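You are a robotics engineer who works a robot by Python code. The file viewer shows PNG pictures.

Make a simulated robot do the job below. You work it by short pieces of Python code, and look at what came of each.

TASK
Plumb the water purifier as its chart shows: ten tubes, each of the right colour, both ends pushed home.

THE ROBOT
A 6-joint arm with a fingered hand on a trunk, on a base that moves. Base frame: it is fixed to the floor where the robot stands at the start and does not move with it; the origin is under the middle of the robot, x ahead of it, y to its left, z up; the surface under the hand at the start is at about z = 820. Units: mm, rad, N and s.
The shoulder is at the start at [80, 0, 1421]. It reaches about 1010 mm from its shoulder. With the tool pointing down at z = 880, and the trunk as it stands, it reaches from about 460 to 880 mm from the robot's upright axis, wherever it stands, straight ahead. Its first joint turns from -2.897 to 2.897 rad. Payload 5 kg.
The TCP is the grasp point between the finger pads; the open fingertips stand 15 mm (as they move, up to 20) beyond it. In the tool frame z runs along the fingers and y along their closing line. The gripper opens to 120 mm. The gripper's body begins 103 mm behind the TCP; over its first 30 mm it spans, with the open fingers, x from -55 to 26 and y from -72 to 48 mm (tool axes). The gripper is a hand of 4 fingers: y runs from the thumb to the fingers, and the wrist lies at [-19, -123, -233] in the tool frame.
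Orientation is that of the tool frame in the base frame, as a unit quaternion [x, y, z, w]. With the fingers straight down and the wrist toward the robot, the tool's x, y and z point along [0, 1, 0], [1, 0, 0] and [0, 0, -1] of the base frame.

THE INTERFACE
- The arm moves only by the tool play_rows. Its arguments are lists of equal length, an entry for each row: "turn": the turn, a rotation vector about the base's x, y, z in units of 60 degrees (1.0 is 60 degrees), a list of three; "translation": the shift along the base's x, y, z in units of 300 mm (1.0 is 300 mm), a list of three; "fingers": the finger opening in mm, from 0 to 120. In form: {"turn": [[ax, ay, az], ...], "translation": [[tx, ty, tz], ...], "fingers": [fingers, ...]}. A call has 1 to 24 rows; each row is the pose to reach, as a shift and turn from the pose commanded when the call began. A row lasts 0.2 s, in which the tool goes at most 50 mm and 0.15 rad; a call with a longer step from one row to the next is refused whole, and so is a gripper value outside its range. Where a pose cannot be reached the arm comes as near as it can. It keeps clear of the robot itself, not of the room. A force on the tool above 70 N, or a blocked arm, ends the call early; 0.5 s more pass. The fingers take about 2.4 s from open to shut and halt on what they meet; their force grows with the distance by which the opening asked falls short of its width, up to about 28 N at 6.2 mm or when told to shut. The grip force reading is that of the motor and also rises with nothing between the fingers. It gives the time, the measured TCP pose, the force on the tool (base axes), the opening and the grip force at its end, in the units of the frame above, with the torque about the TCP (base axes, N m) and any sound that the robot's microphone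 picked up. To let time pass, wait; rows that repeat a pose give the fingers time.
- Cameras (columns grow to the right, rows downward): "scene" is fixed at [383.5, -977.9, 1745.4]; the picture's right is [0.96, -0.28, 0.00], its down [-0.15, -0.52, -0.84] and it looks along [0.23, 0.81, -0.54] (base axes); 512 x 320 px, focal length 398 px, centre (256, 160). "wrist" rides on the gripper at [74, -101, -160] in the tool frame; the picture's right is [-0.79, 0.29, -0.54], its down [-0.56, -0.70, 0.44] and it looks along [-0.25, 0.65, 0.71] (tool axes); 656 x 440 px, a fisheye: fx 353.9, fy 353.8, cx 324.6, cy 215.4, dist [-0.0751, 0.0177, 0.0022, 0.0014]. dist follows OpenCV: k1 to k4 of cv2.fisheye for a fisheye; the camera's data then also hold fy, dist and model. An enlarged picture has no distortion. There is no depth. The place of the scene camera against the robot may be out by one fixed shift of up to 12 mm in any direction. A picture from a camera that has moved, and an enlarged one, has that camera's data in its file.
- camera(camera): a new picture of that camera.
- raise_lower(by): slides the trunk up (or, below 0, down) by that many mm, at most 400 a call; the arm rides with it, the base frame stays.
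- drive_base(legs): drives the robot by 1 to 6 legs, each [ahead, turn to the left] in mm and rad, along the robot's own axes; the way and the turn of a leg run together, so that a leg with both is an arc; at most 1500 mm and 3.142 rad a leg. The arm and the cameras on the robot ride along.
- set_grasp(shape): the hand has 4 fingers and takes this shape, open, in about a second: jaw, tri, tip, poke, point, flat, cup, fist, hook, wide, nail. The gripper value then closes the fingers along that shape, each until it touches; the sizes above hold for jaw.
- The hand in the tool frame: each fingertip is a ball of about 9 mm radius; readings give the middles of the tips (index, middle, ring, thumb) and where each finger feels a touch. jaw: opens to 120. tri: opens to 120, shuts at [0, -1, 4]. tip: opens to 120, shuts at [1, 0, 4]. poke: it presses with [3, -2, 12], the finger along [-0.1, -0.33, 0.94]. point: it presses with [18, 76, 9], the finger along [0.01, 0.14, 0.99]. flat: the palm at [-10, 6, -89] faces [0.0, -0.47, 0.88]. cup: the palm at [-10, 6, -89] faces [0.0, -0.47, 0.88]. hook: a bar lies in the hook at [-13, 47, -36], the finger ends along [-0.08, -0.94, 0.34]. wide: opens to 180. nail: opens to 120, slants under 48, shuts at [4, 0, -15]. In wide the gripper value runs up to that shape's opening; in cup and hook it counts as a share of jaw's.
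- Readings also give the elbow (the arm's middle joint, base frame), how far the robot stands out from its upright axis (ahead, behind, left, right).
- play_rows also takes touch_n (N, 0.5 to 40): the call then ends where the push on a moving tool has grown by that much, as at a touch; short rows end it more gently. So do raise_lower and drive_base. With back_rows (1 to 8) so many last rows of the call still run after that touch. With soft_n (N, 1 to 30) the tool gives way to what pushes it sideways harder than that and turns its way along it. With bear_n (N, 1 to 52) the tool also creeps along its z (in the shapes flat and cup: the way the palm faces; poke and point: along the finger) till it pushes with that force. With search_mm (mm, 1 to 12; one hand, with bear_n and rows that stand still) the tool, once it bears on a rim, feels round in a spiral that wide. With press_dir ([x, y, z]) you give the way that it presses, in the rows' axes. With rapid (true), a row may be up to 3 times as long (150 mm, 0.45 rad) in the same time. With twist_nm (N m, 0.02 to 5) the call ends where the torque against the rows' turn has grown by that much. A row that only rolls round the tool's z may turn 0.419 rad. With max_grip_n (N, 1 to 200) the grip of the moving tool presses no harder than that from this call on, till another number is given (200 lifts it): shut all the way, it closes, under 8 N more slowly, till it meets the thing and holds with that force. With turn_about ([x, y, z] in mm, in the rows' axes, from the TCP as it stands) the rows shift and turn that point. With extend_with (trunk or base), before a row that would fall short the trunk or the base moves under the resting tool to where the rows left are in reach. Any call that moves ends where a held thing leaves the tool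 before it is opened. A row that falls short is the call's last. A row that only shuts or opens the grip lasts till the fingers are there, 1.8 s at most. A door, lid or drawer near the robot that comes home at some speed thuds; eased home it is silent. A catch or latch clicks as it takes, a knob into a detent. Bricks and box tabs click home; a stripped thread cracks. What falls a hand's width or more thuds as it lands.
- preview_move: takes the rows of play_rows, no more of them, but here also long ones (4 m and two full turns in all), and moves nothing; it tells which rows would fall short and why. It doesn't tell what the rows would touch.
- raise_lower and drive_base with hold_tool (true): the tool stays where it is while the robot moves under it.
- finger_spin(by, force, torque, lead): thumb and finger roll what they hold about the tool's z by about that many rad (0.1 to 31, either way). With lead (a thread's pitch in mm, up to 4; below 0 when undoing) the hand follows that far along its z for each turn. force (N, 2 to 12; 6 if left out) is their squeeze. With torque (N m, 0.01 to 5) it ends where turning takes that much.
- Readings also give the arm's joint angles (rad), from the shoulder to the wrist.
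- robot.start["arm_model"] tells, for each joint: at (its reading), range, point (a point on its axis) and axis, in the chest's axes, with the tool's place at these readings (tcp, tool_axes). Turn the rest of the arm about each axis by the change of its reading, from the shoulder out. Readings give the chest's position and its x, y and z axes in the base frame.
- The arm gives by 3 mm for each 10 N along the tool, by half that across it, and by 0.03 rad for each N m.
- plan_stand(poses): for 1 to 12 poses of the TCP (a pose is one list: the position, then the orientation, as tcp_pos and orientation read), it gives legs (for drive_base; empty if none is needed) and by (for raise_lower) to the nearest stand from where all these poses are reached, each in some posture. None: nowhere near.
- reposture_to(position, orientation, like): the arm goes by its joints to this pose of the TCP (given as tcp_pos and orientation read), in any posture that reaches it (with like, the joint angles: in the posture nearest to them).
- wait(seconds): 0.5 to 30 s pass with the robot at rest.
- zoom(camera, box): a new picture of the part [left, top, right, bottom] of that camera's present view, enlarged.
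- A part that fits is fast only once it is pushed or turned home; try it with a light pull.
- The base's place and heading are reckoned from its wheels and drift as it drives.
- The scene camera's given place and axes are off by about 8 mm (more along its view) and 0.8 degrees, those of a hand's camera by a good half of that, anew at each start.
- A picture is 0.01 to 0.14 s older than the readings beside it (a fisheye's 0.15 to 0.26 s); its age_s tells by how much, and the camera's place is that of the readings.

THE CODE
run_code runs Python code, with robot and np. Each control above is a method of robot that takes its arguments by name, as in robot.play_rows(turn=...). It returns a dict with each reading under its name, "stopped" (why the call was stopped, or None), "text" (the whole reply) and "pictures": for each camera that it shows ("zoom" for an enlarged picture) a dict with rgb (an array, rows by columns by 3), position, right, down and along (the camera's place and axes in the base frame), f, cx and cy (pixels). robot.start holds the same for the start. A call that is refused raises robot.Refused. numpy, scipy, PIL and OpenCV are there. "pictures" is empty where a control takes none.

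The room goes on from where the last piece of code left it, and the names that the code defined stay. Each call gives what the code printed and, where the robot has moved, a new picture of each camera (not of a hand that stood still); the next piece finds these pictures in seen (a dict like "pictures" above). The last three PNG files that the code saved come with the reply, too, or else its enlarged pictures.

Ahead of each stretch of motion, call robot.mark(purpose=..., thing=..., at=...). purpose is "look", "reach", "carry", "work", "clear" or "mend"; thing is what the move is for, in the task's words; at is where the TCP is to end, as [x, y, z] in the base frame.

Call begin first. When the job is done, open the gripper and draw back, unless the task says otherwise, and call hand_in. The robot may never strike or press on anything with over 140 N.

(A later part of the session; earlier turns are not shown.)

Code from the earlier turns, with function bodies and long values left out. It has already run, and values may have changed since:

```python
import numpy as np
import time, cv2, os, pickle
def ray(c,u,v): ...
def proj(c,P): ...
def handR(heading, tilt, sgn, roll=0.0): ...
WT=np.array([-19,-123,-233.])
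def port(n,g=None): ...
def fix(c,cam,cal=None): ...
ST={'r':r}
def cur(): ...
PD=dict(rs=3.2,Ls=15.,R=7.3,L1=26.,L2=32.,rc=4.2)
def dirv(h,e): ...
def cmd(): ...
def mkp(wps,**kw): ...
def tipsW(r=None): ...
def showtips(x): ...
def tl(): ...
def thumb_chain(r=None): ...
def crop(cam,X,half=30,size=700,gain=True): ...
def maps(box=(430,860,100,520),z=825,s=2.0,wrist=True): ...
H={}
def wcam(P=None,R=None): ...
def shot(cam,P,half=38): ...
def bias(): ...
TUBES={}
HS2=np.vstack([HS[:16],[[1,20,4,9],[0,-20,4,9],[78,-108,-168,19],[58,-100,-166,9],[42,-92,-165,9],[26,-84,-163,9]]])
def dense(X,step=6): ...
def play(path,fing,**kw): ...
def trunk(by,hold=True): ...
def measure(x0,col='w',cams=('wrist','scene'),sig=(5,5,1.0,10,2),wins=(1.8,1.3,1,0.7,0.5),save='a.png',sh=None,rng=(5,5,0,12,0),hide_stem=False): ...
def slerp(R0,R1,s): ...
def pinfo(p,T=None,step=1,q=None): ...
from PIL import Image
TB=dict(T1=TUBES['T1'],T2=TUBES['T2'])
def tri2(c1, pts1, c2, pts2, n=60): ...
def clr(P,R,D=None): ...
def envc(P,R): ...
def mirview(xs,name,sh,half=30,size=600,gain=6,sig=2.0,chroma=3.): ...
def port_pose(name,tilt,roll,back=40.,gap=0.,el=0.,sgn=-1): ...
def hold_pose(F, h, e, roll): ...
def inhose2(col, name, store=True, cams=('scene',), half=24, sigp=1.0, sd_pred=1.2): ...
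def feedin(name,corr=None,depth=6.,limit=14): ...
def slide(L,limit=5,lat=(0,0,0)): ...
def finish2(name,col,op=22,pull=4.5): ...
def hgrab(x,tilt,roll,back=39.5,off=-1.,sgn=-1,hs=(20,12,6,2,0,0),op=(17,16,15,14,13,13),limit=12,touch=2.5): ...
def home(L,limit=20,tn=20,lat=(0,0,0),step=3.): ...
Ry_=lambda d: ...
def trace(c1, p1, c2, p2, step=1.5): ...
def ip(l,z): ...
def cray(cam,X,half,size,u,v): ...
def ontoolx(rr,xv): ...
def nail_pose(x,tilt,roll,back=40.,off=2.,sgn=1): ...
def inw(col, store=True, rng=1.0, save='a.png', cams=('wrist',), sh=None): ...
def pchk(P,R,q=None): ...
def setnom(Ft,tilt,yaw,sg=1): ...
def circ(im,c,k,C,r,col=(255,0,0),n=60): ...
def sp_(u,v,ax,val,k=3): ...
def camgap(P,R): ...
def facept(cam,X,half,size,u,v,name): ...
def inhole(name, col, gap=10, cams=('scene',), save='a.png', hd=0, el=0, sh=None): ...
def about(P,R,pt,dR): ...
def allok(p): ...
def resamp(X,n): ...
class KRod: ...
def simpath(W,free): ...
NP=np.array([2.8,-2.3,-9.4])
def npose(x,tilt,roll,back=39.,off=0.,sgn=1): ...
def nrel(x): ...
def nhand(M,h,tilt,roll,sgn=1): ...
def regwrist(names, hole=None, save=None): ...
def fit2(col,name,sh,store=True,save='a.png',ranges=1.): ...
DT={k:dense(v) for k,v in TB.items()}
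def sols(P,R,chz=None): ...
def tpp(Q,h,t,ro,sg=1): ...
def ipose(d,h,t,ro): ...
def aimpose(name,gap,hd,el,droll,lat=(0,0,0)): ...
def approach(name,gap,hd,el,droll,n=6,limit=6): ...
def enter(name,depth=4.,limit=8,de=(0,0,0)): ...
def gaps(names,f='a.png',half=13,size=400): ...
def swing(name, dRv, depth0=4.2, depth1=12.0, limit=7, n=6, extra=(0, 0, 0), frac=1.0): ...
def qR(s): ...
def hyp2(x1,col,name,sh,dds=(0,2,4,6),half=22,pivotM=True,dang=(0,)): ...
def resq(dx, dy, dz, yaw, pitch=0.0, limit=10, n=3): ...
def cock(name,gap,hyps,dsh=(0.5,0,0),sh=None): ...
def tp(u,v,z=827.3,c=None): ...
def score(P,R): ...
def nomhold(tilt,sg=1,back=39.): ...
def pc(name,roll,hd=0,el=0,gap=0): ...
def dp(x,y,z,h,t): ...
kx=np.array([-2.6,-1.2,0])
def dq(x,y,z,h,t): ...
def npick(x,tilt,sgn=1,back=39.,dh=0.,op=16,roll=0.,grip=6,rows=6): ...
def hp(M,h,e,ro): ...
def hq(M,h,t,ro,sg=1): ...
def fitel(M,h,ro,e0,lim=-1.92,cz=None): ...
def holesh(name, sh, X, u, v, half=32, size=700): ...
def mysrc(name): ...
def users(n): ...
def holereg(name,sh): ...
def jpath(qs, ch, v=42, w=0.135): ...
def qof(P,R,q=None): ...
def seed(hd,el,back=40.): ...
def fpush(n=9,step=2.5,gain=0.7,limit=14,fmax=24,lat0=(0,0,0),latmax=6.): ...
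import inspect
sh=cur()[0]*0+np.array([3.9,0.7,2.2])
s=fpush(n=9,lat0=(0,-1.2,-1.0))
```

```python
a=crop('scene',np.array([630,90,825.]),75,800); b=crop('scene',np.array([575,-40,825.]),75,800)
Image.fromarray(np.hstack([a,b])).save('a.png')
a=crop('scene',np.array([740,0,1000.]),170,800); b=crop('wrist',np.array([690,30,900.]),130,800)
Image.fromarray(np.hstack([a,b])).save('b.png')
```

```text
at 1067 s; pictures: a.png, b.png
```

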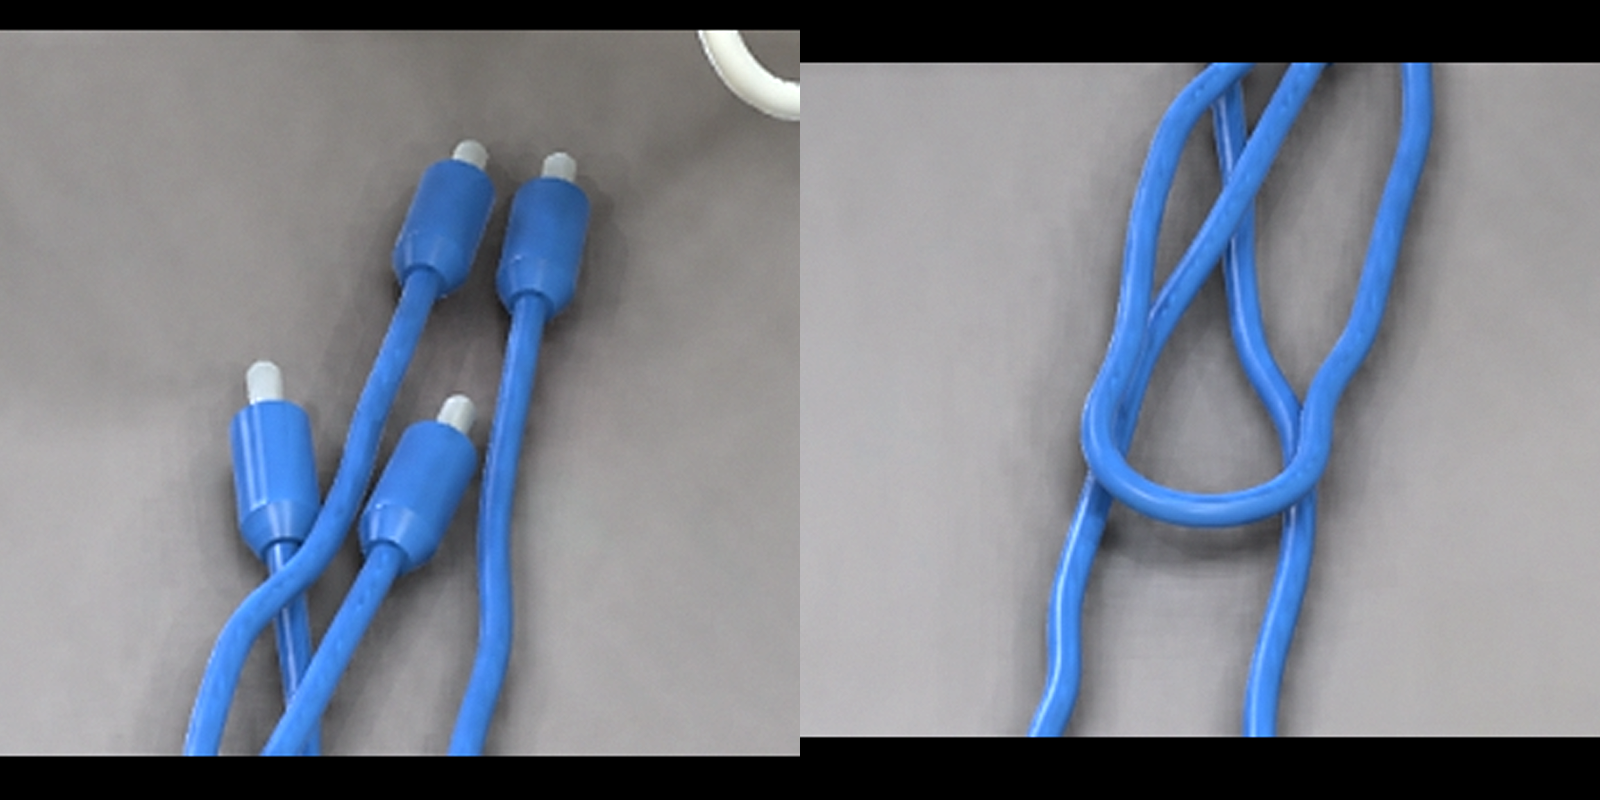

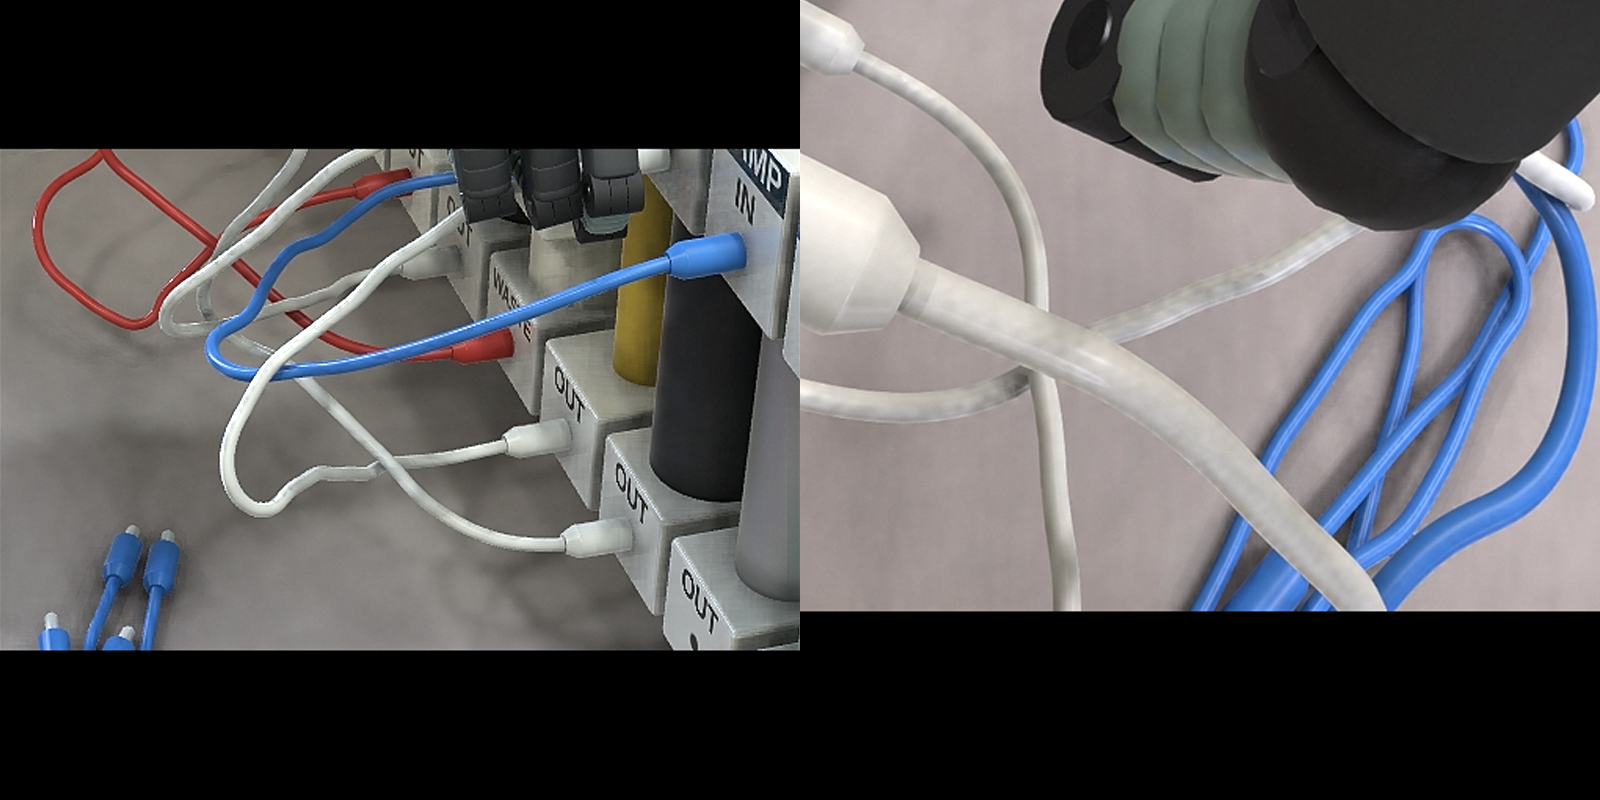

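```python
print(HS2.round()); print(NP,PD,kx if 'kx' in globals() else None); print(list(TB),list(DT), list(TUBES) if 'TUBES' in globals() else None); print(thumb_chain().round())
```

```text
[[   3.   30.  -22.   11.]
 [   6.   40.  -48.   12.]
 [  10.   35.  -95.   15.]
 [   1.  -40.  -24.   13.]
 [   0.  -45.  -65.   16.]
 [   0.  -35. -100.   25.]
 [ -14.   42.  -30.   11.]
 [ -12.   12.  -33.   11.]
 [ -42.   30.  -36.   12.]
 [ -36.   -2.  -45.   12.]
 [ -45.   30.  -95.   15.]
 [ -15.   10. -110.   40.]
 [ -15.  -35. -130.   42.]
 [ -19.  -70. -165.   45.]
 [ -19.  -95. -195.   45.]
 [ -19. -123. -233.   62.]
 [   5.    8.  -14.   10.]
 [   3.  -12.  -16.   10.]
 [  78. -108. -168.   19.]
 [  58. -100. -166.    9.]
 [  42.  -92. -165.    9.]
 [  26.  -84. -163.    9.]]
[ 2.8 -2.3 -9.4] {'rs': 3.15, 'Ls': 13.8, 'R': 7.28, 'L1': 23.7, 'L2': 29.7, 'rc': 4.35} [-2.6 -1.2  0. ]
['T1', 'T2', 'T10', 'T3', 'T9', 'T6', 'T5'] ['T1', 'T2', 'T10', 'T3', 'T9', 'T6', 'T5'] ['T2', 'BL', 'T1']
[[ 801.   14. 1108.   10.]
 [ 801.   14. 1111.   10.]
 [ 800.   15. 1114.   11.]
 [ 799.   16. 1118.   11.]
 [ 799.   17. 1121.   11.]
 [ 798.   18. 1124.   12.]
 [ 797.   19. 1127.   12.]
 [ 797.   20. 1130.   12.]
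 [ 797.   20. 1130.   12.]
 [ 796.   21. 1132.   13.]
 [ 795.   23. 1134.   13.]
 [ 794.   24. 1136.   13.]
 [ 793.   25. 1138.   13.]
 [ 793.   27. 1140.   13.]
 [ 792.   28. 1142.   13.]
 [ 791.   29. 1144.   13.]
 [ 791.   29. 1144.   13.]
 [ 790.   29. 1148.   15.]
 [ 789.   29. 1152.   16.]
 [ 788.   28. 1156.   18.]
 [ 788.   28. 1160.   19.]
 [ 787.   28. 1164.   21.]
 [ 786.   27. 1168.   22.]
 [ 785.   27. 1172.   24.]
 [ 785.   27. 1172.   24.]
 [ 784.   26. 1176.   25.]
 [ 782.   24. 1180.   26.]
 [ 781.   23. 1184.   27.]
 [ 779.   22. 1188.   27.]
 [ 777.   21. 1192.   28.]
 [ 776.   19. 1196.   29.]
 [ 774.   18. 1200.   30.]
 [ 804.  -30. 1107.    8.]
 [ 804.  -31. 1110.    8.]
 [ 804.  -33. 1113.    9.]
 [ 803.  -34. 1116.    9.]
 [ 803.  -35. 1119.   10.]
 [ 803.  -36. 1122.   10.]
 [ 803.  -38. 1125.   11.]
 [ 803.  -39. 1128.   11.]
 [ 803.  -39. 1128.   11.]
 [ 803.  -40. 1129.   11.]
 [ 803.  -41. 1131.   11.]
 [ 802.  -42. 1132.   11.]
 [ 802.  -43. 1133.   12.]
 [ 802.  -44. 1135.   12.]
 [ 802.  -45. 1136.   12.]
 [ 802.  -46. 1137.   12.]
 [ 802.  -46. 1137.   12.]
 [ 800.  -46. 1144.   12.]
 [ 799.  -46. 1151.   13.]
 [ 798.  -46. 1158.   13.]
 [ 797.  -46. 1165.   13.]
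 [ 796.  -46. 1172.   13.]
 [ 795.  -46. 1179.   14.]
 [ 793.  -46. 1187.   14.]
 [ 783.  -52. 1118.   11.]
 [ 784.  -22. 1122.   11.]
 [ 754.  -40. 1118.   12.]
 [ 758.   -8. 1129.   12.]
 [ 740.  -42. 1175.   15.]
 [ 765.  -22. 1197.   40.]
 [ 760.   22. 1218.   42.]
 [ 749.   56. 1252.   45.]
 [ 742.   80. 1282.   45.]
 [ 734.  107. 1320.   62.]]
at 1067 s; pictures: none, as the robot has not moved
```

```python
T4=np.array([(847,71,910),(817,71,910),(770,62,908),(735,35,912),(700,-10,915),(672,-48,925),(660,-65,955),(672,-60,1000),(700,-40,1050),(740,-20,1085),(790,-8,1105),(817,-6,1110),(847,-6,1110)],float)
def ov(cam,C,half,Xs,size=800):
    c=shot(cam,np.array(C,float),half); im=c['rgb'].astype(np.float32); lo,hi=np.percentile(im,[1,99.8]); im=(np.clip((im-lo)/(hi-lo),0,1)*255).astype(np.uint8); k=size/im.shape[1]; im=cv2.resize(im,None,fx=k,fy=k,interpolation=cv2.INTER_CUBIC)
    for X in Xs:
        for i,u in enumerate(proj(c,np.array(X,float))*k): cv2.circle(im,(int(u[0]),int(u[1])),3,(255,0,255),-1); cv2.putText(im,str(i),(int(u[0])+4,int(u[1])),0,0.45,(255,255,0),1)
    return im,c,k
def hs(ims):
    h=max(i.shape[0] for i in ims); return np.hstack([np.pad(i,((0,h-i.shape[0]),(0,0),(0,0))) for i in ims])
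a,ca,ka=ov('scene',(740,0,1000),190,[T4]); b,cb,kb=ov('wrist',(720,0,930),170,[T4])
Image.fromarray(hs([a,b])).save('b.png')
BL={}
for n,x0 in dict(Pf=(672,143,827.3,72,0),Pn=(657,151,827.3,68,0),Ff=(637,80,827.3,60,0),Fn=(606,95,827.3,82,0)).items():
    BL[n]=measure(np.array(x0,float),'b',cams=('scene',),save=None)
```

```text
plug [670.41 135.25 827.18  68.24   0.27] [(0.95, 80)] sd [0.29 1.15 0.95 0.19 0.42]
plug [654.18 144.46 827.17  63.72  -2.64] [(0.94, 79)] sd [0.28 1.16 0.95 0.22 0.41]
plug [632.76  71.34 827.17  58.33   0.22] [(0.95, 86)] sd [0.26 1.09 0.95 0.23 0.4 ]
plug [604.49  87.15 827.22  82.1    2.87] [(0.77, 84)] sd [0.22 1.11 0.95 0.23 0.66]
at 1067 s; pictures: b.png
```

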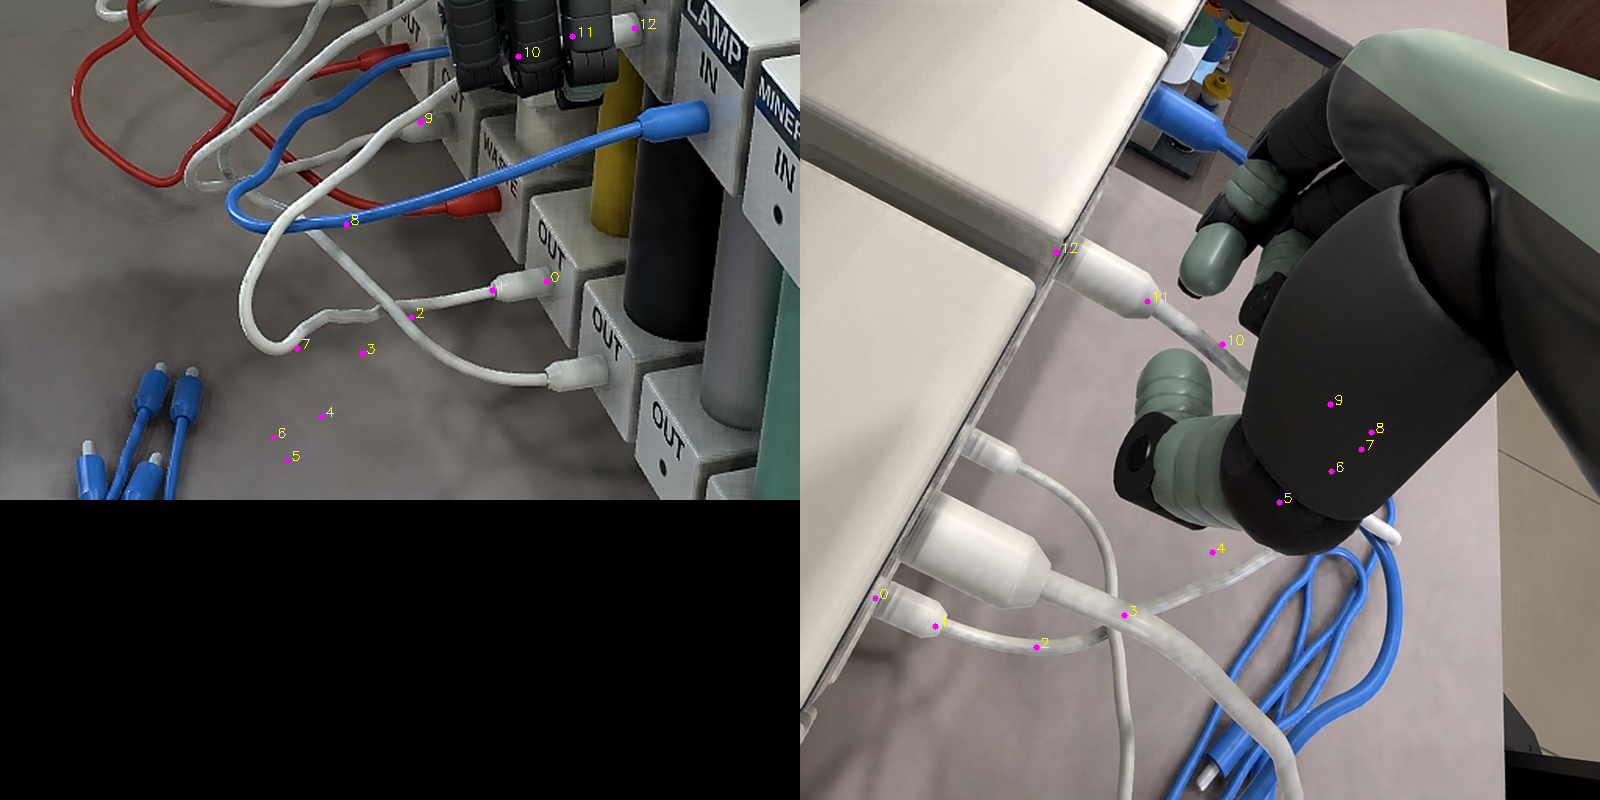

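```python
cb2=dict(cb); cb2['position']=cb['position']+sh
sp=np.array([(450,298),(410,305),(370,315),(330,315),(300,338),(278,350),(250,335),(243,300),(258,250),(290,215),(340,180),(385,130),(440,92)])/ka
wp=(np.array([(945,628),(990,642),(1040,648),(1090,638),(1150,610),(1210,585),(1275,553),(1330,520),(1365,520),(1398,538)])-[800,0])/kb
X=tri2(ca,sp[:8],cb2,wp)
for u in sp[7:]:
    o,d=ray(ca,*u); print([ (o+d*(y-o[1])/d[1]).round() for y in (-40,-10,20)])
```

```text
[288.   190.72] [792.4  67.5 912.1] 0.1
[262.4 195.2] [767.8  59.4 918.4] 0.1
[236.8 201.6] [738.9  36.8 934.4] 0.0
[211.2 201.6] [709.1   8.9 960.9] 0.1
[192.   216.32] [687.8 -12.1 967. ] 0.0
[177.92 224.  ] [671.7 -30.3 976.9] 0.0
[160.  214.4] [657.5 -32.5 990.2] 0.1
[155.52 192.  ] [ 656.3  -25.2 1005.1] 0.1
[array([ 652.,  -40., 1017.]), array([660., -10., 993.]), array([669.,  20., 970.])]
[array([ 659.,  -40., 1043.]), array([ 667.,  -10., 1021.]), array([676.,  20., 998.])]
[array([ 674.,  -40., 1060.]), array([ 682.,  -10., 1038.]), array([ 691.,   20., 1015.])]
[array([ 696.,  -40., 1075.]), array([ 706.,  -10., 1053.]), array([ 716.,   20., 1031.])]
[array([ 717.,  -40., 1098.]), array([ 727.,  -10., 1077.]), array([ 737.,   20., 1056.])]
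[array([ 741.,  -40., 1114.]), array([ 752.,  -10., 1093.]), array([ 764.,   20., 1073.])]
at 1067 s; pictures: none, as the robot has not moved
```

```python
T4=np.array([(847,71,910),(817,71,910),(792,67,912),(768,59,918),(739,37,934),(709,9,961),(688,-12,967),(672,-30,977),(657,-32,990),(656,-28,1007),(662,-30,1036),(676,-34,1056),(697,-36,1073),(723,-22,1086),(751,-12,1095),(790,-7,1106),(817,-6,1110),(847,-6,1110)],float)
TB['T4']=T4; DT['T4']=dense(T4); ALL=np.vstack(list(DT.values()))
x=BL['Pf'].copy(); x[:3]+=kx
for tilt in (0,15,25):
  for ro in (0,5,15):
    P,R,_=npose(x,tilt,ro,41,0,1); print(tilt,ro,clr(P,R)[3:],'wrist',(P+R@WT).round(),[sols(P,R,cz)[:1] for cz in (1429,1290)])
ch0=list(ST['r']['chest position'])
for t in (10,20,30):
  for ro in (45,70,90):
    nomhold(t,1); P,R=hold_pose(port('b7'),0,0,ro); print(t,ro,'env',envc(P,R),'cam',camgap(P,R),clr(P,R)[5:],'wrist',(P+R@WT).round(),[sols(P,R,cz)[:1] for cz in (1290,1250)],[round(np.linalg.norm(P+R@WT-[80,0,cz])) for cz in (1290,1250)])
```

```text
0 0 [20, 85, 61, 31, 43] wrist [ 532.  119. 1050.] [[[-0.26, 0.22, 1.5, -0.39, -1.2, 0.69, 172]], [[-0.26, 0.29, 1.81, -0.36, -1.56, 0.54, 108]]]
0 5 [13, 75, 48, 25, 36] wrist [ 551.  112. 1060.] [[[-0.23, 0.26, 1.47, -0.32, -1.27, 0.64, 179]], [[-0.23, 0.34, 1.77, -0.31, -1.63, 0.52, 109]]]
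0 15 [4, 63, 20, 15, 21] wrist [ 590.   96. 1074.] [[[-0.19, 0.35, 1.37, -0.2, -1.4, 0.57, 192]], [[-0.19, 0.43, 1.67, -0.2, -1.76, 0.49, 109]]]
15 0 [45, 112, 74, 44, 41] wrist [ 511.   66. 1037.] [[[-0.15, 0.14, 1.56, -0.15, -1.02, 0.65, 160]], [[-0.15, 0.21, 1.89, -0.13, -1.42, 0.6, 108]]]
15 5 [41, 110, 61, 42, 35] wrist [ 528.   59. 1047.] [[[-0.13, 0.18, 1.54, -0.09, -1.11, 0.62, 168]], [[-0.13, 0.26, 1.85, -0.08, -1.5, 0.59, 106]]]
15 15 [35, 106, 38, 33, 24] wrist [ 565.   45. 1061.] [[[-0.09, 0.27, 1.46, 0.02, -1.27, 0.59, 180]], [[-0.09, 0.35, 1.76, 0.02, -1.66, 0.59, 105]]]
25 0 [63, 120, 88, 53, 43] wrist [ 498.   34. 1020.] [[[-0.08, 0.1, 1.57, 0.05, -0.9, 0.59, 145]], [[-0.08, 0.16, 1.91, 0.04, -1.3, 0.61, 102]]]
25 5 [61, 121, 79, 51, 39] wrist [ 514.   27. 1030.] [[[-0.06, 0.13, 1.55, 0.09, -1.0, 0.58, 154]], [[-0.06, 0.2, 1.88, 0.08, -1.39, 0.62, 104]]]
25 15 [56, 122, 55, 47, 32] wrist [ 548.   14. 1045.] [[[-0.03, 0.22, 1.48, 0.17, -1.17, 0.58, 168]], [[-0.03, 0.29, 1.79, 0.16, -1.56, 0.65, 102]]]
10 45 env -27 cam -26.5 [21, 53, 74] wrist [ 749. -150. 1149.] [[[0.22, 0.93, 0.95, 0.16, -1.78, 1.51, 44]], [[0.22, 0.97, 1.0, 0.17, -1.86, 1.52, 44]]] [700, 693]
10 70 env -10 cam 5.9 [96, 67, 117] wrist [ 749. -245. 1098.] [[[0.35, 1.04, 0.59, 0.58, -1.67, 1.41, 44]], [[0.35, 1.04, 0.7, 0.59, -1.77, 1.48, 44]]] [738, 728]
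10 90 env 27 cam 38.5 [138, 69, 123] wrist [ 749. -299. 1031.] [[], []] [777, 765]
20 45 env 3 cam 3.6 [24, 52, 57] wrist [ 712. -141. 1139.] [[[0.22, 0.81, 1.18, 0.16, -1.74, 1.63, 80]], [[0.22, 0.85, 1.22, 0.17, -1.82, 1.64, 80]]] [665, 657]
20 70 env 12 cam 13.5 [93, 67, 111] wrist [ 712. -232. 1093.] [[[0.35, 0.86, 0.94, 0.6, -1.68, 1.62, 80]], [[0.35, 0.88, 1.01, 0.61, -1.75, 1.67, 80]]] [702, 691]
20 90 env 28 cam 61.3 [137, 70, 114] wrist [ 712. -285. 1031.] [[[0.42, 0.96, 0.55, 0.92, -1.59, 1.48, 94]], [[0.42, 0.94, 0.71, 0.93, -1.68, 1.59, 94]]] [740, 727]
30 45 env 28 cam 34.2 [27, 50, 40] wrist [ 678. -127. 1125.] [[[0.21, 0.7, 1.35, 0.15, -1.65, 1.75, 114]], [[0.21, 0.74, 1.39, 0.15, -1.74, 1.76, 107]]] [634, 624]
30 70 env 28 cam 39.0 [88, 67, 100] wrist [ 678. -213. 1086.] [[[0.34, 0.73, 1.17, 0.59, -1.61, 1.78, 114]], [[0.34, 0.76, 1.23, 0.59, -1.69, 1.83, 114]]] [667, 656]
30 90 env 28 cam 74.4 [134, 70, 107] wrist [ 678. -265. 1031.] [[[0.42, 0.78, 0.92, 0.92, -1.56, 1.73, 125]], [[0.42, 0.78, 1.02, 0.92, -1.63, 1.82, 121]]] [704, 690]
at 1067 s; pictures: none, as the robot has not moved
```

```python
P0,R0=cmd(); R1=handR(66,20,1,10)
wp=[(P0+[-8,0,48],R0),(np.array([700,-5,1165.]),slerp(R0,R1,0.25)),(np.array([590,60,1150.]),slerp(R0,R1,0.75)),(np.array([580,100,1085.]),R1)]
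p=mkp(wp); pinfo(p,TB,2)
Ph=np.array([668,102,868.]); p2=mkp([(np.array([635,105,905.]),R1),(Ph,R1)],start=(np.array([580,100,950.]),R1)); print([clr(*a)[3:] for a in p2])
```

```text
0  [ 800.   -9. 1105.] [-0.16  0.9   1.17 -0.68 -1.88  1.51] arm 126 env 35 T6 26 T4 2
2 NO [ 757.   -7. 1150.] [-0.16  0.82  1.48 -0.68 -2.01  1.28] arm 182 env 77 
4 NO [ 686.    5. 1162.] [-0.15  0.68  1.88 -0.59 -2.01  1.  ] arm 266 env 141 
6 NO [ 635.   33. 1156.] [-0.14  0.57  2.11 -0.43 -2.01  0.85] arm 246 env 181 
8 NO [ 593.   64. 1140.] [-0.13  0.46  2.26 -0.22 -2.01  0.76] arm 235 env 211 
10 NO [ 581.   95. 1094.] [-0.12  0.34  2.24 -0.03 -2.01  0.69] arm 237 env 216 
11  [ 580.  100. 1085.] [-0.12  0.32  2.23 -0.   -1.99  0.68] arm 238 env 215 
[[42, 146, 26, 80, 55], [31, 129, 15, 65, 41], [23, 110, 12, 36, 31], [23, 99, 16, 22, 14], [20, 95, 18, 13, 8]]
at 1067 s; pictures: none, as the robot has not moved
```

```python
R1=handR(66,20,1,2)
wp=[(P0+[-10,0,45],handR(6,16,1,0)),(np.array([710,-5,1160.]),handR(15,30,1,-4)),(np.array([600,55,1140.]),handR(45,34,1,-12)),(np.array([585,95,1070.]),handR(62,24,1,-6))]
p=mkp(wp); pinfo(p,TB,1); print(allok(p))
Ph=np.array([672,97,868.]); p2=mkp([(np.array([635,103,900.]),R1),(Ph,R1)],start=(np.array([585,95,935.]),wp[-1][1])); print([clr(*a)[3:] for a in p2])
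```

```text
0  [ 799.   -9. 1105.] [-0.16  0.87  1.21 -0.68 -1.87  1.49] arm 134 env 36 T6 26 T4 3
1  [ 785.   -8. 1129.] [-0.17  0.81  1.4  -0.7  -1.88  1.4 ] arm 170 env 51 T4 26
2  [ 756.   -7. 1147.] [-0.18  0.69  1.66 -0.71 -1.87  1.31] arm 228 env 81 
3  [ 722.   -4. 1155.] [-0.19  0.57  1.89 -0.7  -1.84  1.25] arm 246 env 115 
4  [ 692.    5. 1156.] [-0.2   0.46  2.06 -0.65 -1.79  1.19] arm 236 env 143 
5  [ 665.   19. 1152.] [-0.21  0.37  2.18 -0.59 -1.74  1.11] arm 237 env 167 
6  [ 639.   34. 1147.] [-0.21  0.27  2.29 -0.51 -1.68  1.04] arm 245 env 190 
7  [ 615.   48. 1141.] [-0.21  0.18  2.38 -0.42 -1.62  0.97] arm 260 env 212 
8  [ 599.   63. 1125.] [-0.2   0.13  2.41 -0.33 -1.59  0.89] arm 272 env 224 
9  [ 591.   78. 1099.] [-0.19  0.11  2.38 -0.25 -1.59  0.81] arm 277 env 227 
10  [ 587.   90. 1078.] [-0.19  0.11  2.34 -0.19 -1.6   0.74] arm 276 env 226 
11  [ 585.   95. 1070.] [-0.19  0.1   2.33 -0.17 -1.6   0.72] arm 275 env 226 
True
[[51, 150, 47, 89, 71], [36, 131, 31, 70, 52], [26, 112, 19, 39, 37], [23, 101, 26, 28, 21], [25, 98, 27, 22, 14]]
at 1067 s; pictures: none, as the robot has not moved
```

```python
robot.mark(purpose='reach',thing='blue tube end',at=[672,97,868])
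r=play(p,22); print(r['stopped'],r['wrist_force'])
r=trunk(-135,hold=False)
p2=mkp([(np.array([635,103,900.]),R1),(Ph,R1)]); assert allok(p2); r=play(p2+p2[-1:],56); tl(); print(r['stopped'],r['wrist_force'],r['fingertips'])
for n in ('Pf','Pn','Ff','Fn'):
    x0=BL[n].copy(); x0[:3]+=kx; x0[4]=0
    try: BL[n+'w']=measure(x0,'b',cams=('wrist',),save=('a.png' if n=='Pf' else 'b.png' if n=='Pn' else None))
    except Exception as e: print(n,e)
print(tipsW())
```

```text
None [-0.1, 0.6, -0.5]
t 1072.2 stop None tcp [583.3, 95.1, 936.4] F [0.2, -0.8, -0.7] T [-0.04, -0.02, 0.0] gap 23.5 grip 0.0 q [-0.2   0.1   2.33 -0.18 -1.6   0.73] chest 1296.7
    fingertips: [[4.4, 21.3, -15.6], [-12.0, -4.9, -55.3], [-32.9, -8.8, -66.0], [3.3, -20.2, -16.0]]
   idx [1.3, 37.4, -9.3] thb [0.9, -37.9, -9.8] touch None None gap 55.6 grip 0.1
None [-1.3, 0.4, 0.0] [[1.3, 37.4, -9.3], [-12.0, -4.9, -55.3], [-32.4, -7.9, -65.7], [0.9, -37.9, -9.8]]
plug [666.64 134.45 827.79  68.1   -0.22] [(1.0, 93)] sd [0.3  0.11 0.82 0.41 1.04]
plug [650.54 143.64 827.58  64.01  -2.83] [(0.99, 109)] sd [0.2  0.08 0.71 0.3  0.95]
plug [630.75  70.12 827.12  54.78  -0.19] [(0.24, 63)] sd [0.6  0.65 0.98 1.73 1.91]
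plug [600.83  81.16 827.2   82.14   6.72] [(0.98, 103)] sd [0.07 0.3  0.91 0.16 0.7 ]
[[706.82  80.16 876.42]
 [637.83 110.21 879.27]]
at 1074 s; pictures: scene, wrist, a.png, b.png
```

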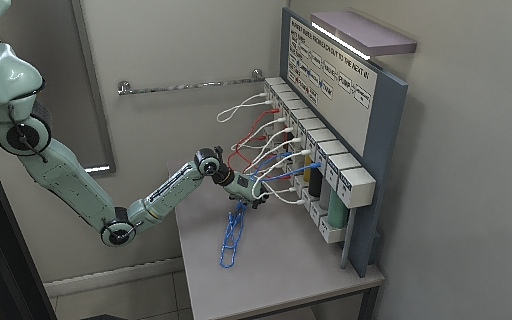

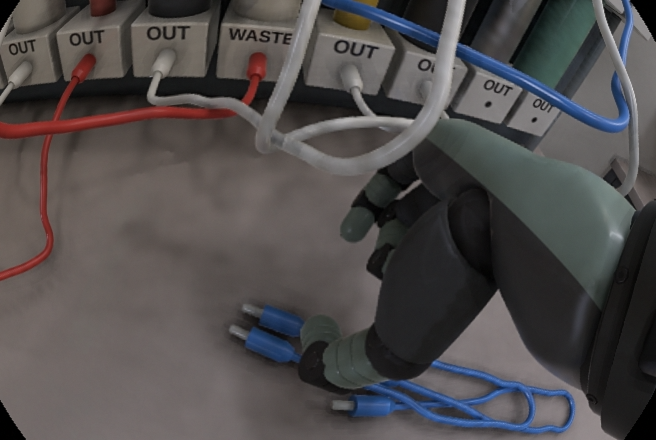

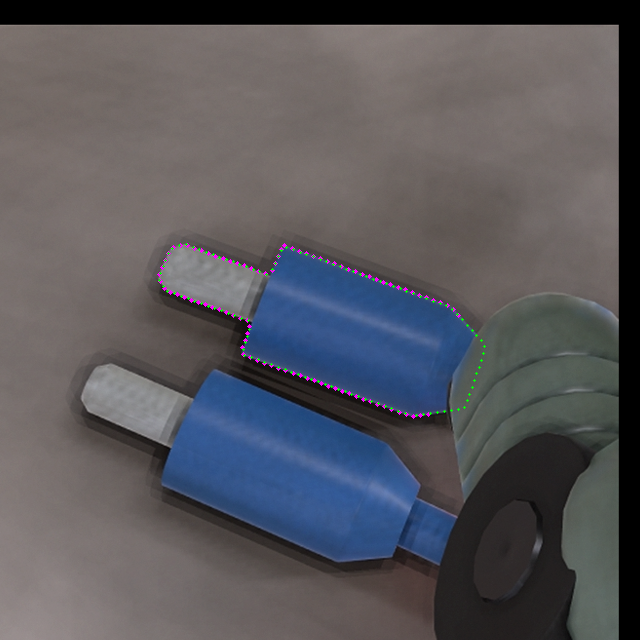

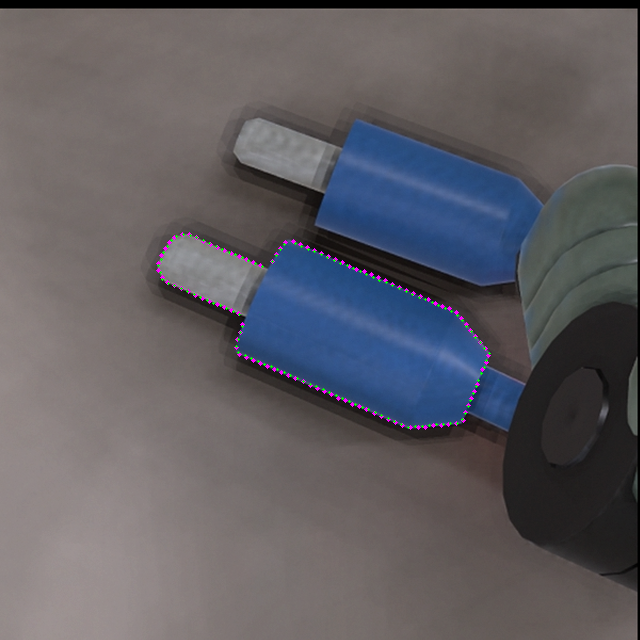

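```python
R2=handR(66,20,1,-2); th=np.array(ST['r']['fingertips'][3]); b=bias()
def tpose(X): return (np.array(X,float)-R2@th-b,R2)
M=np.array([643.8,105.3,0]); u=dirv(152,0)
p=[tpose(M+[0,0,z]) for z in (862,846)]; assert allok(p); print([clr(*a)[3:] for a in p])
r=play(p,56)
r=play([tpose(M+[0,0,z]) for z in (841,837,834,832)],56,touch_n=3); print(r['stopped'],r['wrist_force'],tipsW(),r.get('touch'))
Image.fromarray(crop('wrist',M+[0,10,828],50)).save('a.png')
```

```text
[[32, 100, 41, 20, 13], [36, 102, 54, 23, 18]]
stopped in row 4: the force on the tool changed by as much as was asked; the commanded pose now lies on the row's line, as far along as the tool got [0.2, -0.3, 0.6] [[710.99  74.42 835.44]
 [641.97 104.46 833.41]] [None, None, None, [8.5, -42.7, -1.9]]
at 1076 s; pictures: scene, wrist, a.png
```

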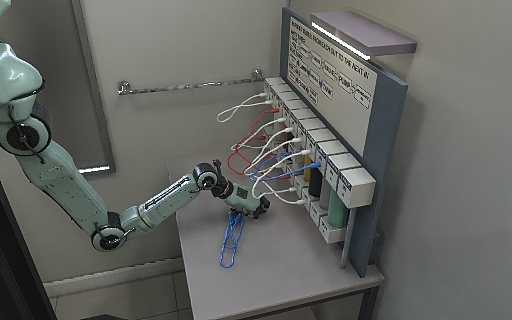

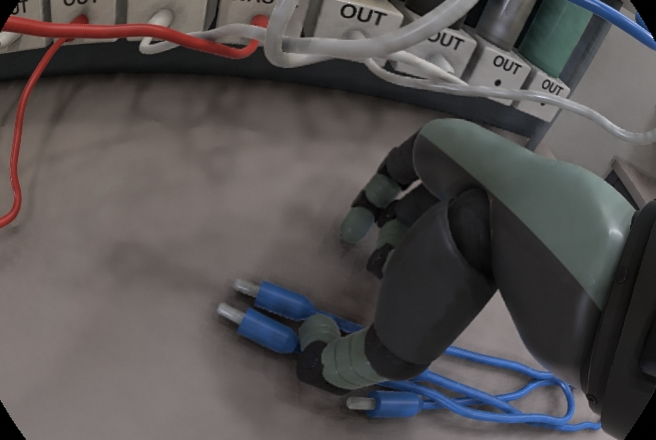

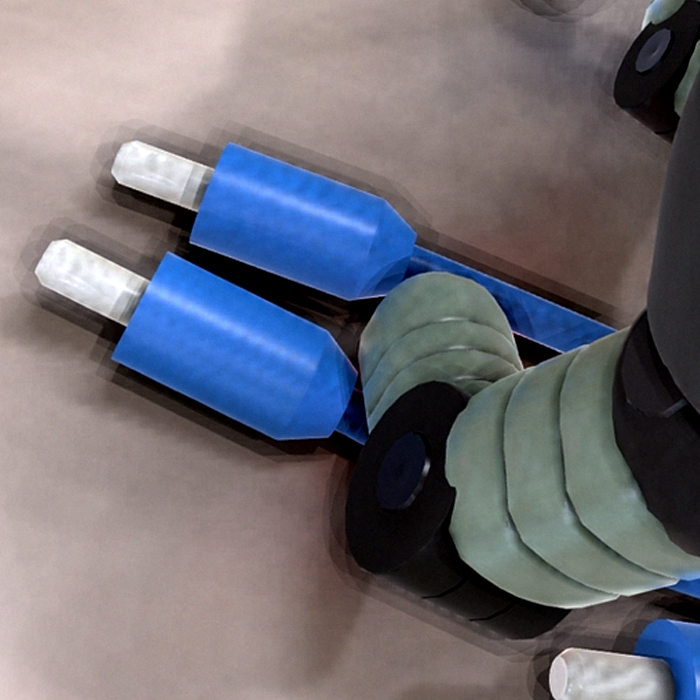

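```python
robot.mark(purpose='work',thing='part the blue tube ends',at=(cur()[0]+u*44).round().tolist())
P0,R0=cmd()
r=play([(P0+u*s+[0,0,-dz],R0) for s,dz in ((4,0.5),(11,1.2),(21,1.5),(32,1.5),(41,1.5),(45,1.5))],56); print(r['stopped'],r['wrist_force'],tipsW(),r.get('touch'))
Image.fromarray(crop('wrist',np.array([630,105,828.]),75,900)).save('a.png')
BL['Pfw']=measure(BL['Pfw'],'b',cams=('wrist',),save=None)
```

```text
None [1.9, -1.9, 5.0] [[673.81  95.23 834.61]
 [606.21 124.56 832.89]] [None, None, None, [-4.8, -32.4, 2.5]]
plug [670.97 139.68 828.13  72.4   -0.6 ] [(0.47, 109)] sd [0.71 0.31 0.91 1.49 1.87]
at 1078 s; pictures: scene, wrist, a.png
```

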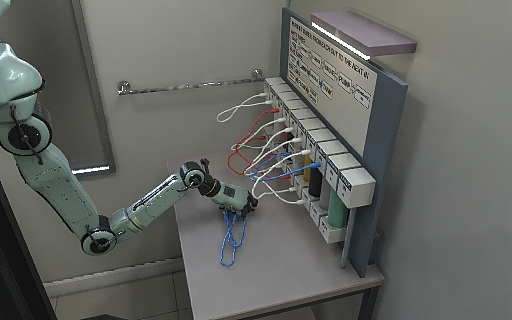

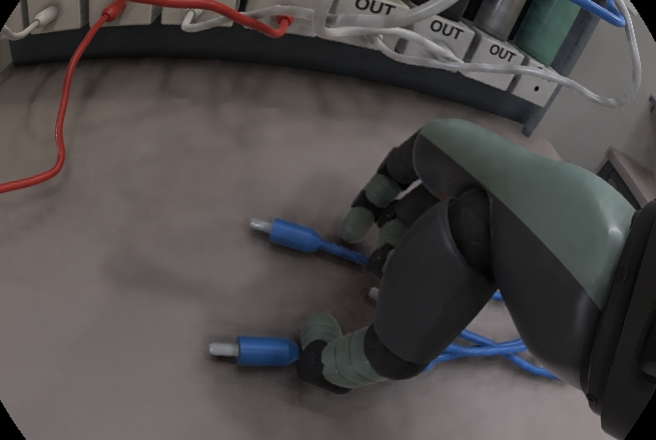

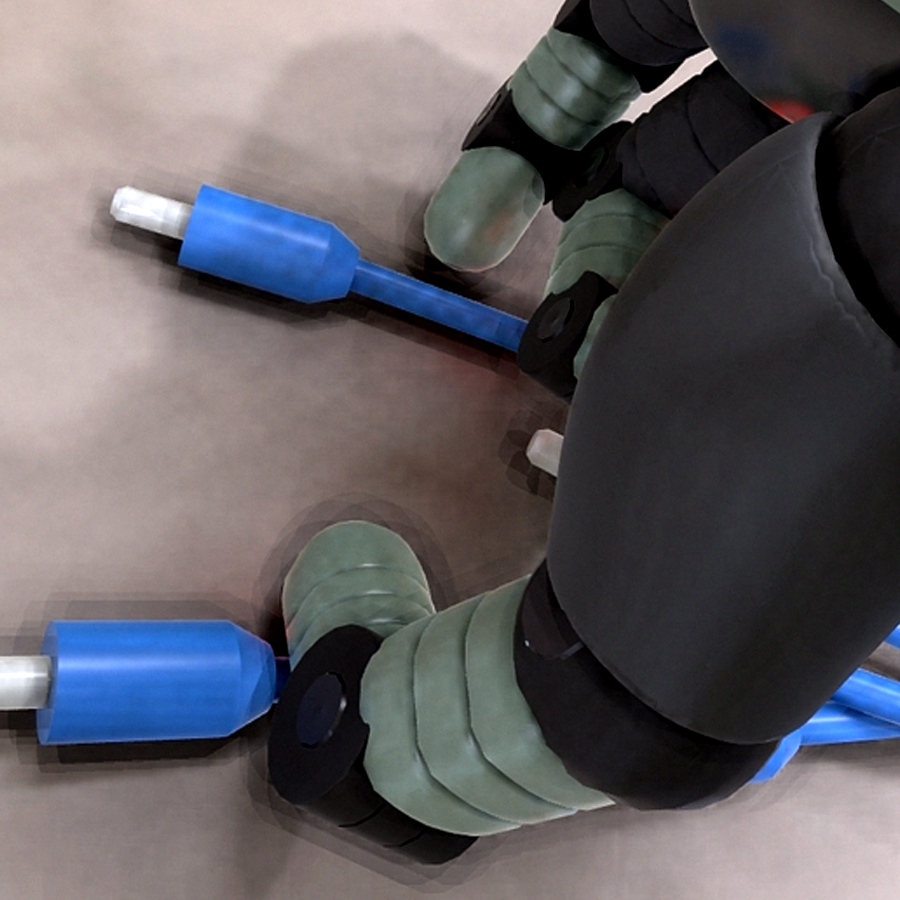

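```python
c=fix(wcam(),'wrist') if False else None
x=measure(np.array([669,145,827.3,74,0]),'b',cams=('wrist',),rng=(9,7,0,12,0)); BL['Pfw']=x
maps((450,760,-200,230),825,1.8,wrist=False)
```

```text
plug [673.28 145.88 827.69  72.37  -0.61] [(1.0, 110)] sd [0.45 0.14 0.6  0.66 0.84]
at 1078 s; pictures: a.png, map.png
```

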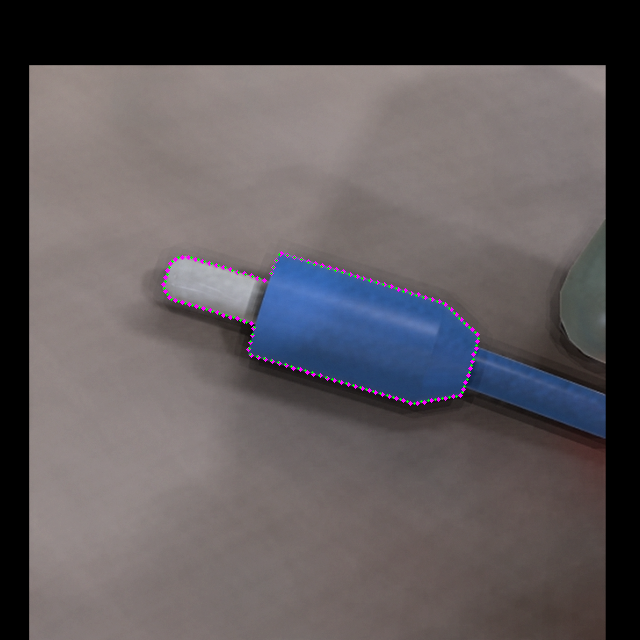

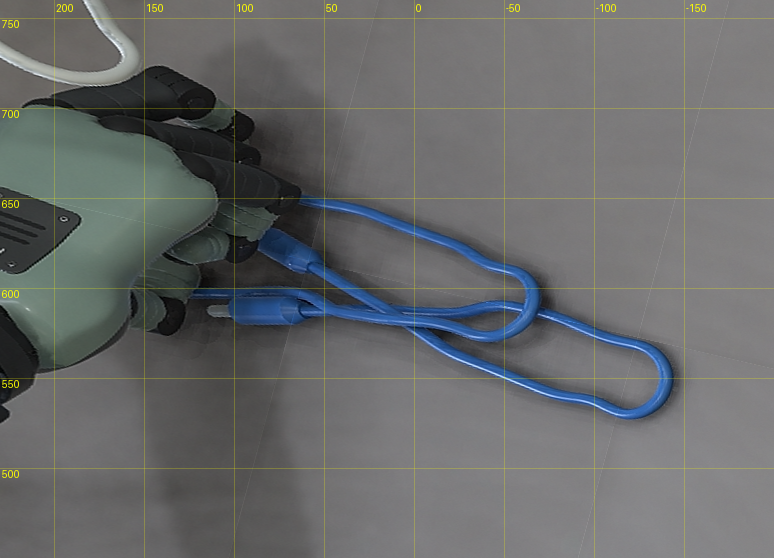

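```python
x=BL['Pfw'].copy(); x[4]=0; x[2]=827.3; print(H['sh'])
robot.mark(purpose='reach',thing='blue tube end',at=[661,107,820])
P,R,_=npose(x,21,0,41,0,1); P=P-bias(); P0,R0=cmd()
p=[(P0+[1,0,9],R0),((P0+P)/2+[0,0,17],slerp(R0,R,0.5)),(P+[0,0,19],R),(P+[0,0,18],R),(P+[0,0,17],R)]; assert allok(p); print([clr(*a)[3:] for a in p])
r=play(p[:2],56); r=play(p[2:],15); tl(); print(r['wrist_force'])
x=measure(x,'b',cams=('wrist',),rng=(6,6,0,10,0)); print(H['sh']); showtips(x)
Image.fromarray(crop('wrist',np.array([640,105,828.]),70,800)).save('b.png')
```

```text
[0. 0. 0.]
[[39, 113, 71, 53, 60], [32, 104, 61, 40, 45], [33, 96, 59, 28, 30], [33, 96, 59, 28, 30], [34, 97, 60, 28, 31]]
   idx [4.1, 19.6, -13.9] thb [3.1, -20.7, -15.7] touch None None gap 22.8 grip 0.0
[-0.1, -0.2, -1.0]
plug [673.53 145.75 827.53  72.35  -0.71] [(1.0, 108)] sd [0.37 0.08 0.63 0.51 0.86]
[-0.03 -0.26  0.23]
  tips (fwd,left,up) [-41.47 -22.64  19.11 -42.9   17.67  20.41] touch [None, None]
at 1080 s; pictures: scene, wrist, a.png, b.png
```

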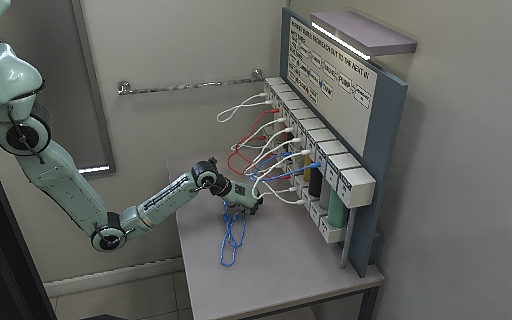

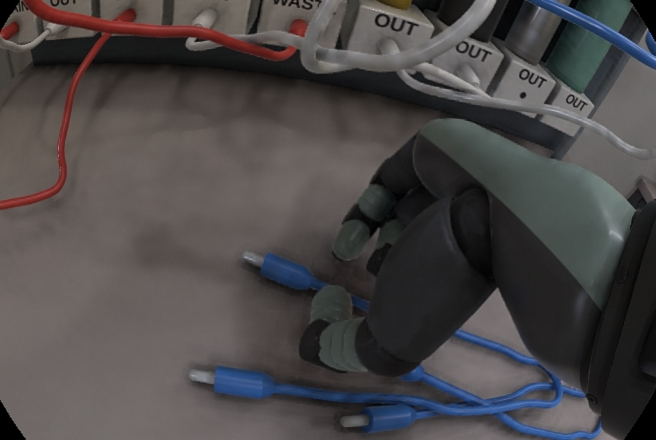

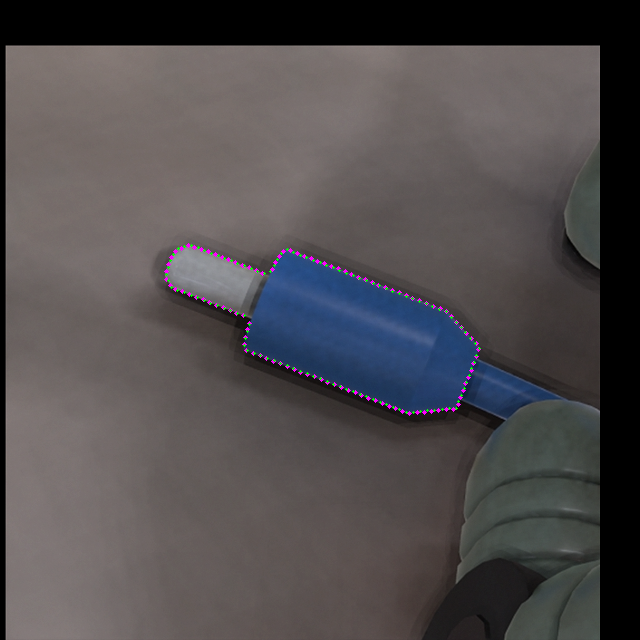

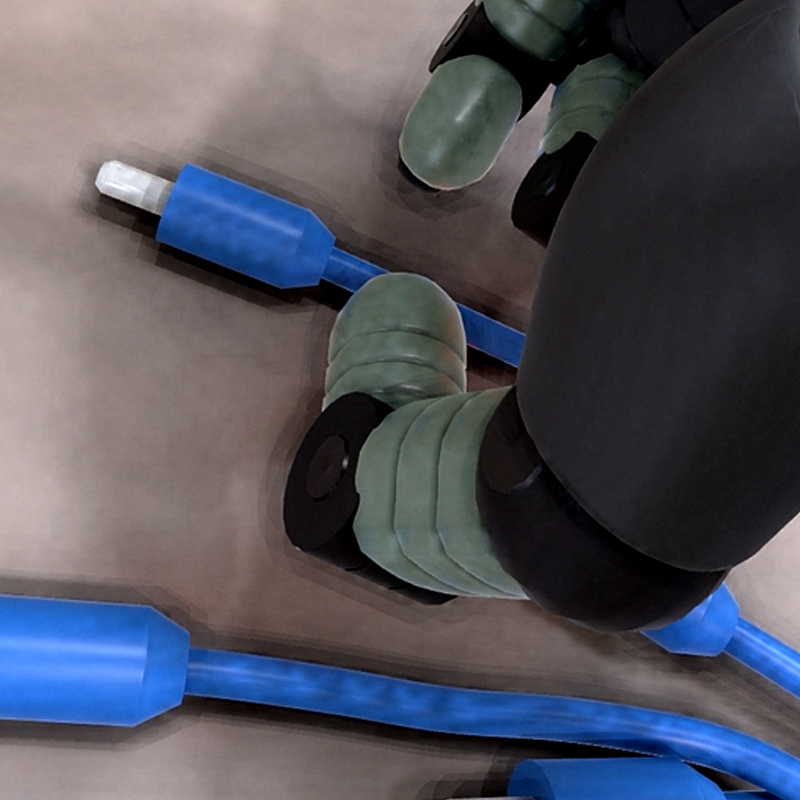

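```python
x[4]=0; x[2]=827.3
npick(x,21,1,back=40.5,op=15)
xx=inw('b',store=False)
```

```text
down stopped in row 5: [0.8, 0.7, 0.5]
  tips (fwd,left,up) [-39.48 -17.37   4.04 -41.81  17.34   5.45] touch [None, array([-43.04,   9.25,  -6.25])]
   idx [6.0, 7.1, -14.4] thb [2.8, -12.7, -15.9] touch None [-0.3, -5.0, -6.1] gap 0.0 grip 5.5
  tips (fwd,left,up) [-38.5   -7.6    3.69 -41.95  12.22   3.95] touch [None, array([-41.37,   4.51,  -6.31])]
 tips apart 20.1 [-0.4, 0.4, 2.7]
  pocket: 39.7 behind, -1.8 to +y, -2.1 above; tilt 21 yaw -0
held [667.87 148.44 828.76  76.48  -1.91] [(1.0, 107)] sd [0.46 0.09 0.72 0.66 1.02] Ft [41.9  -6.86  1.73] tilt 22.8 yaw -4.3 back 41.3 off [-0.4 -0.9  0.9]
at 1085 s; pictures: scene, wrist, a.png
```

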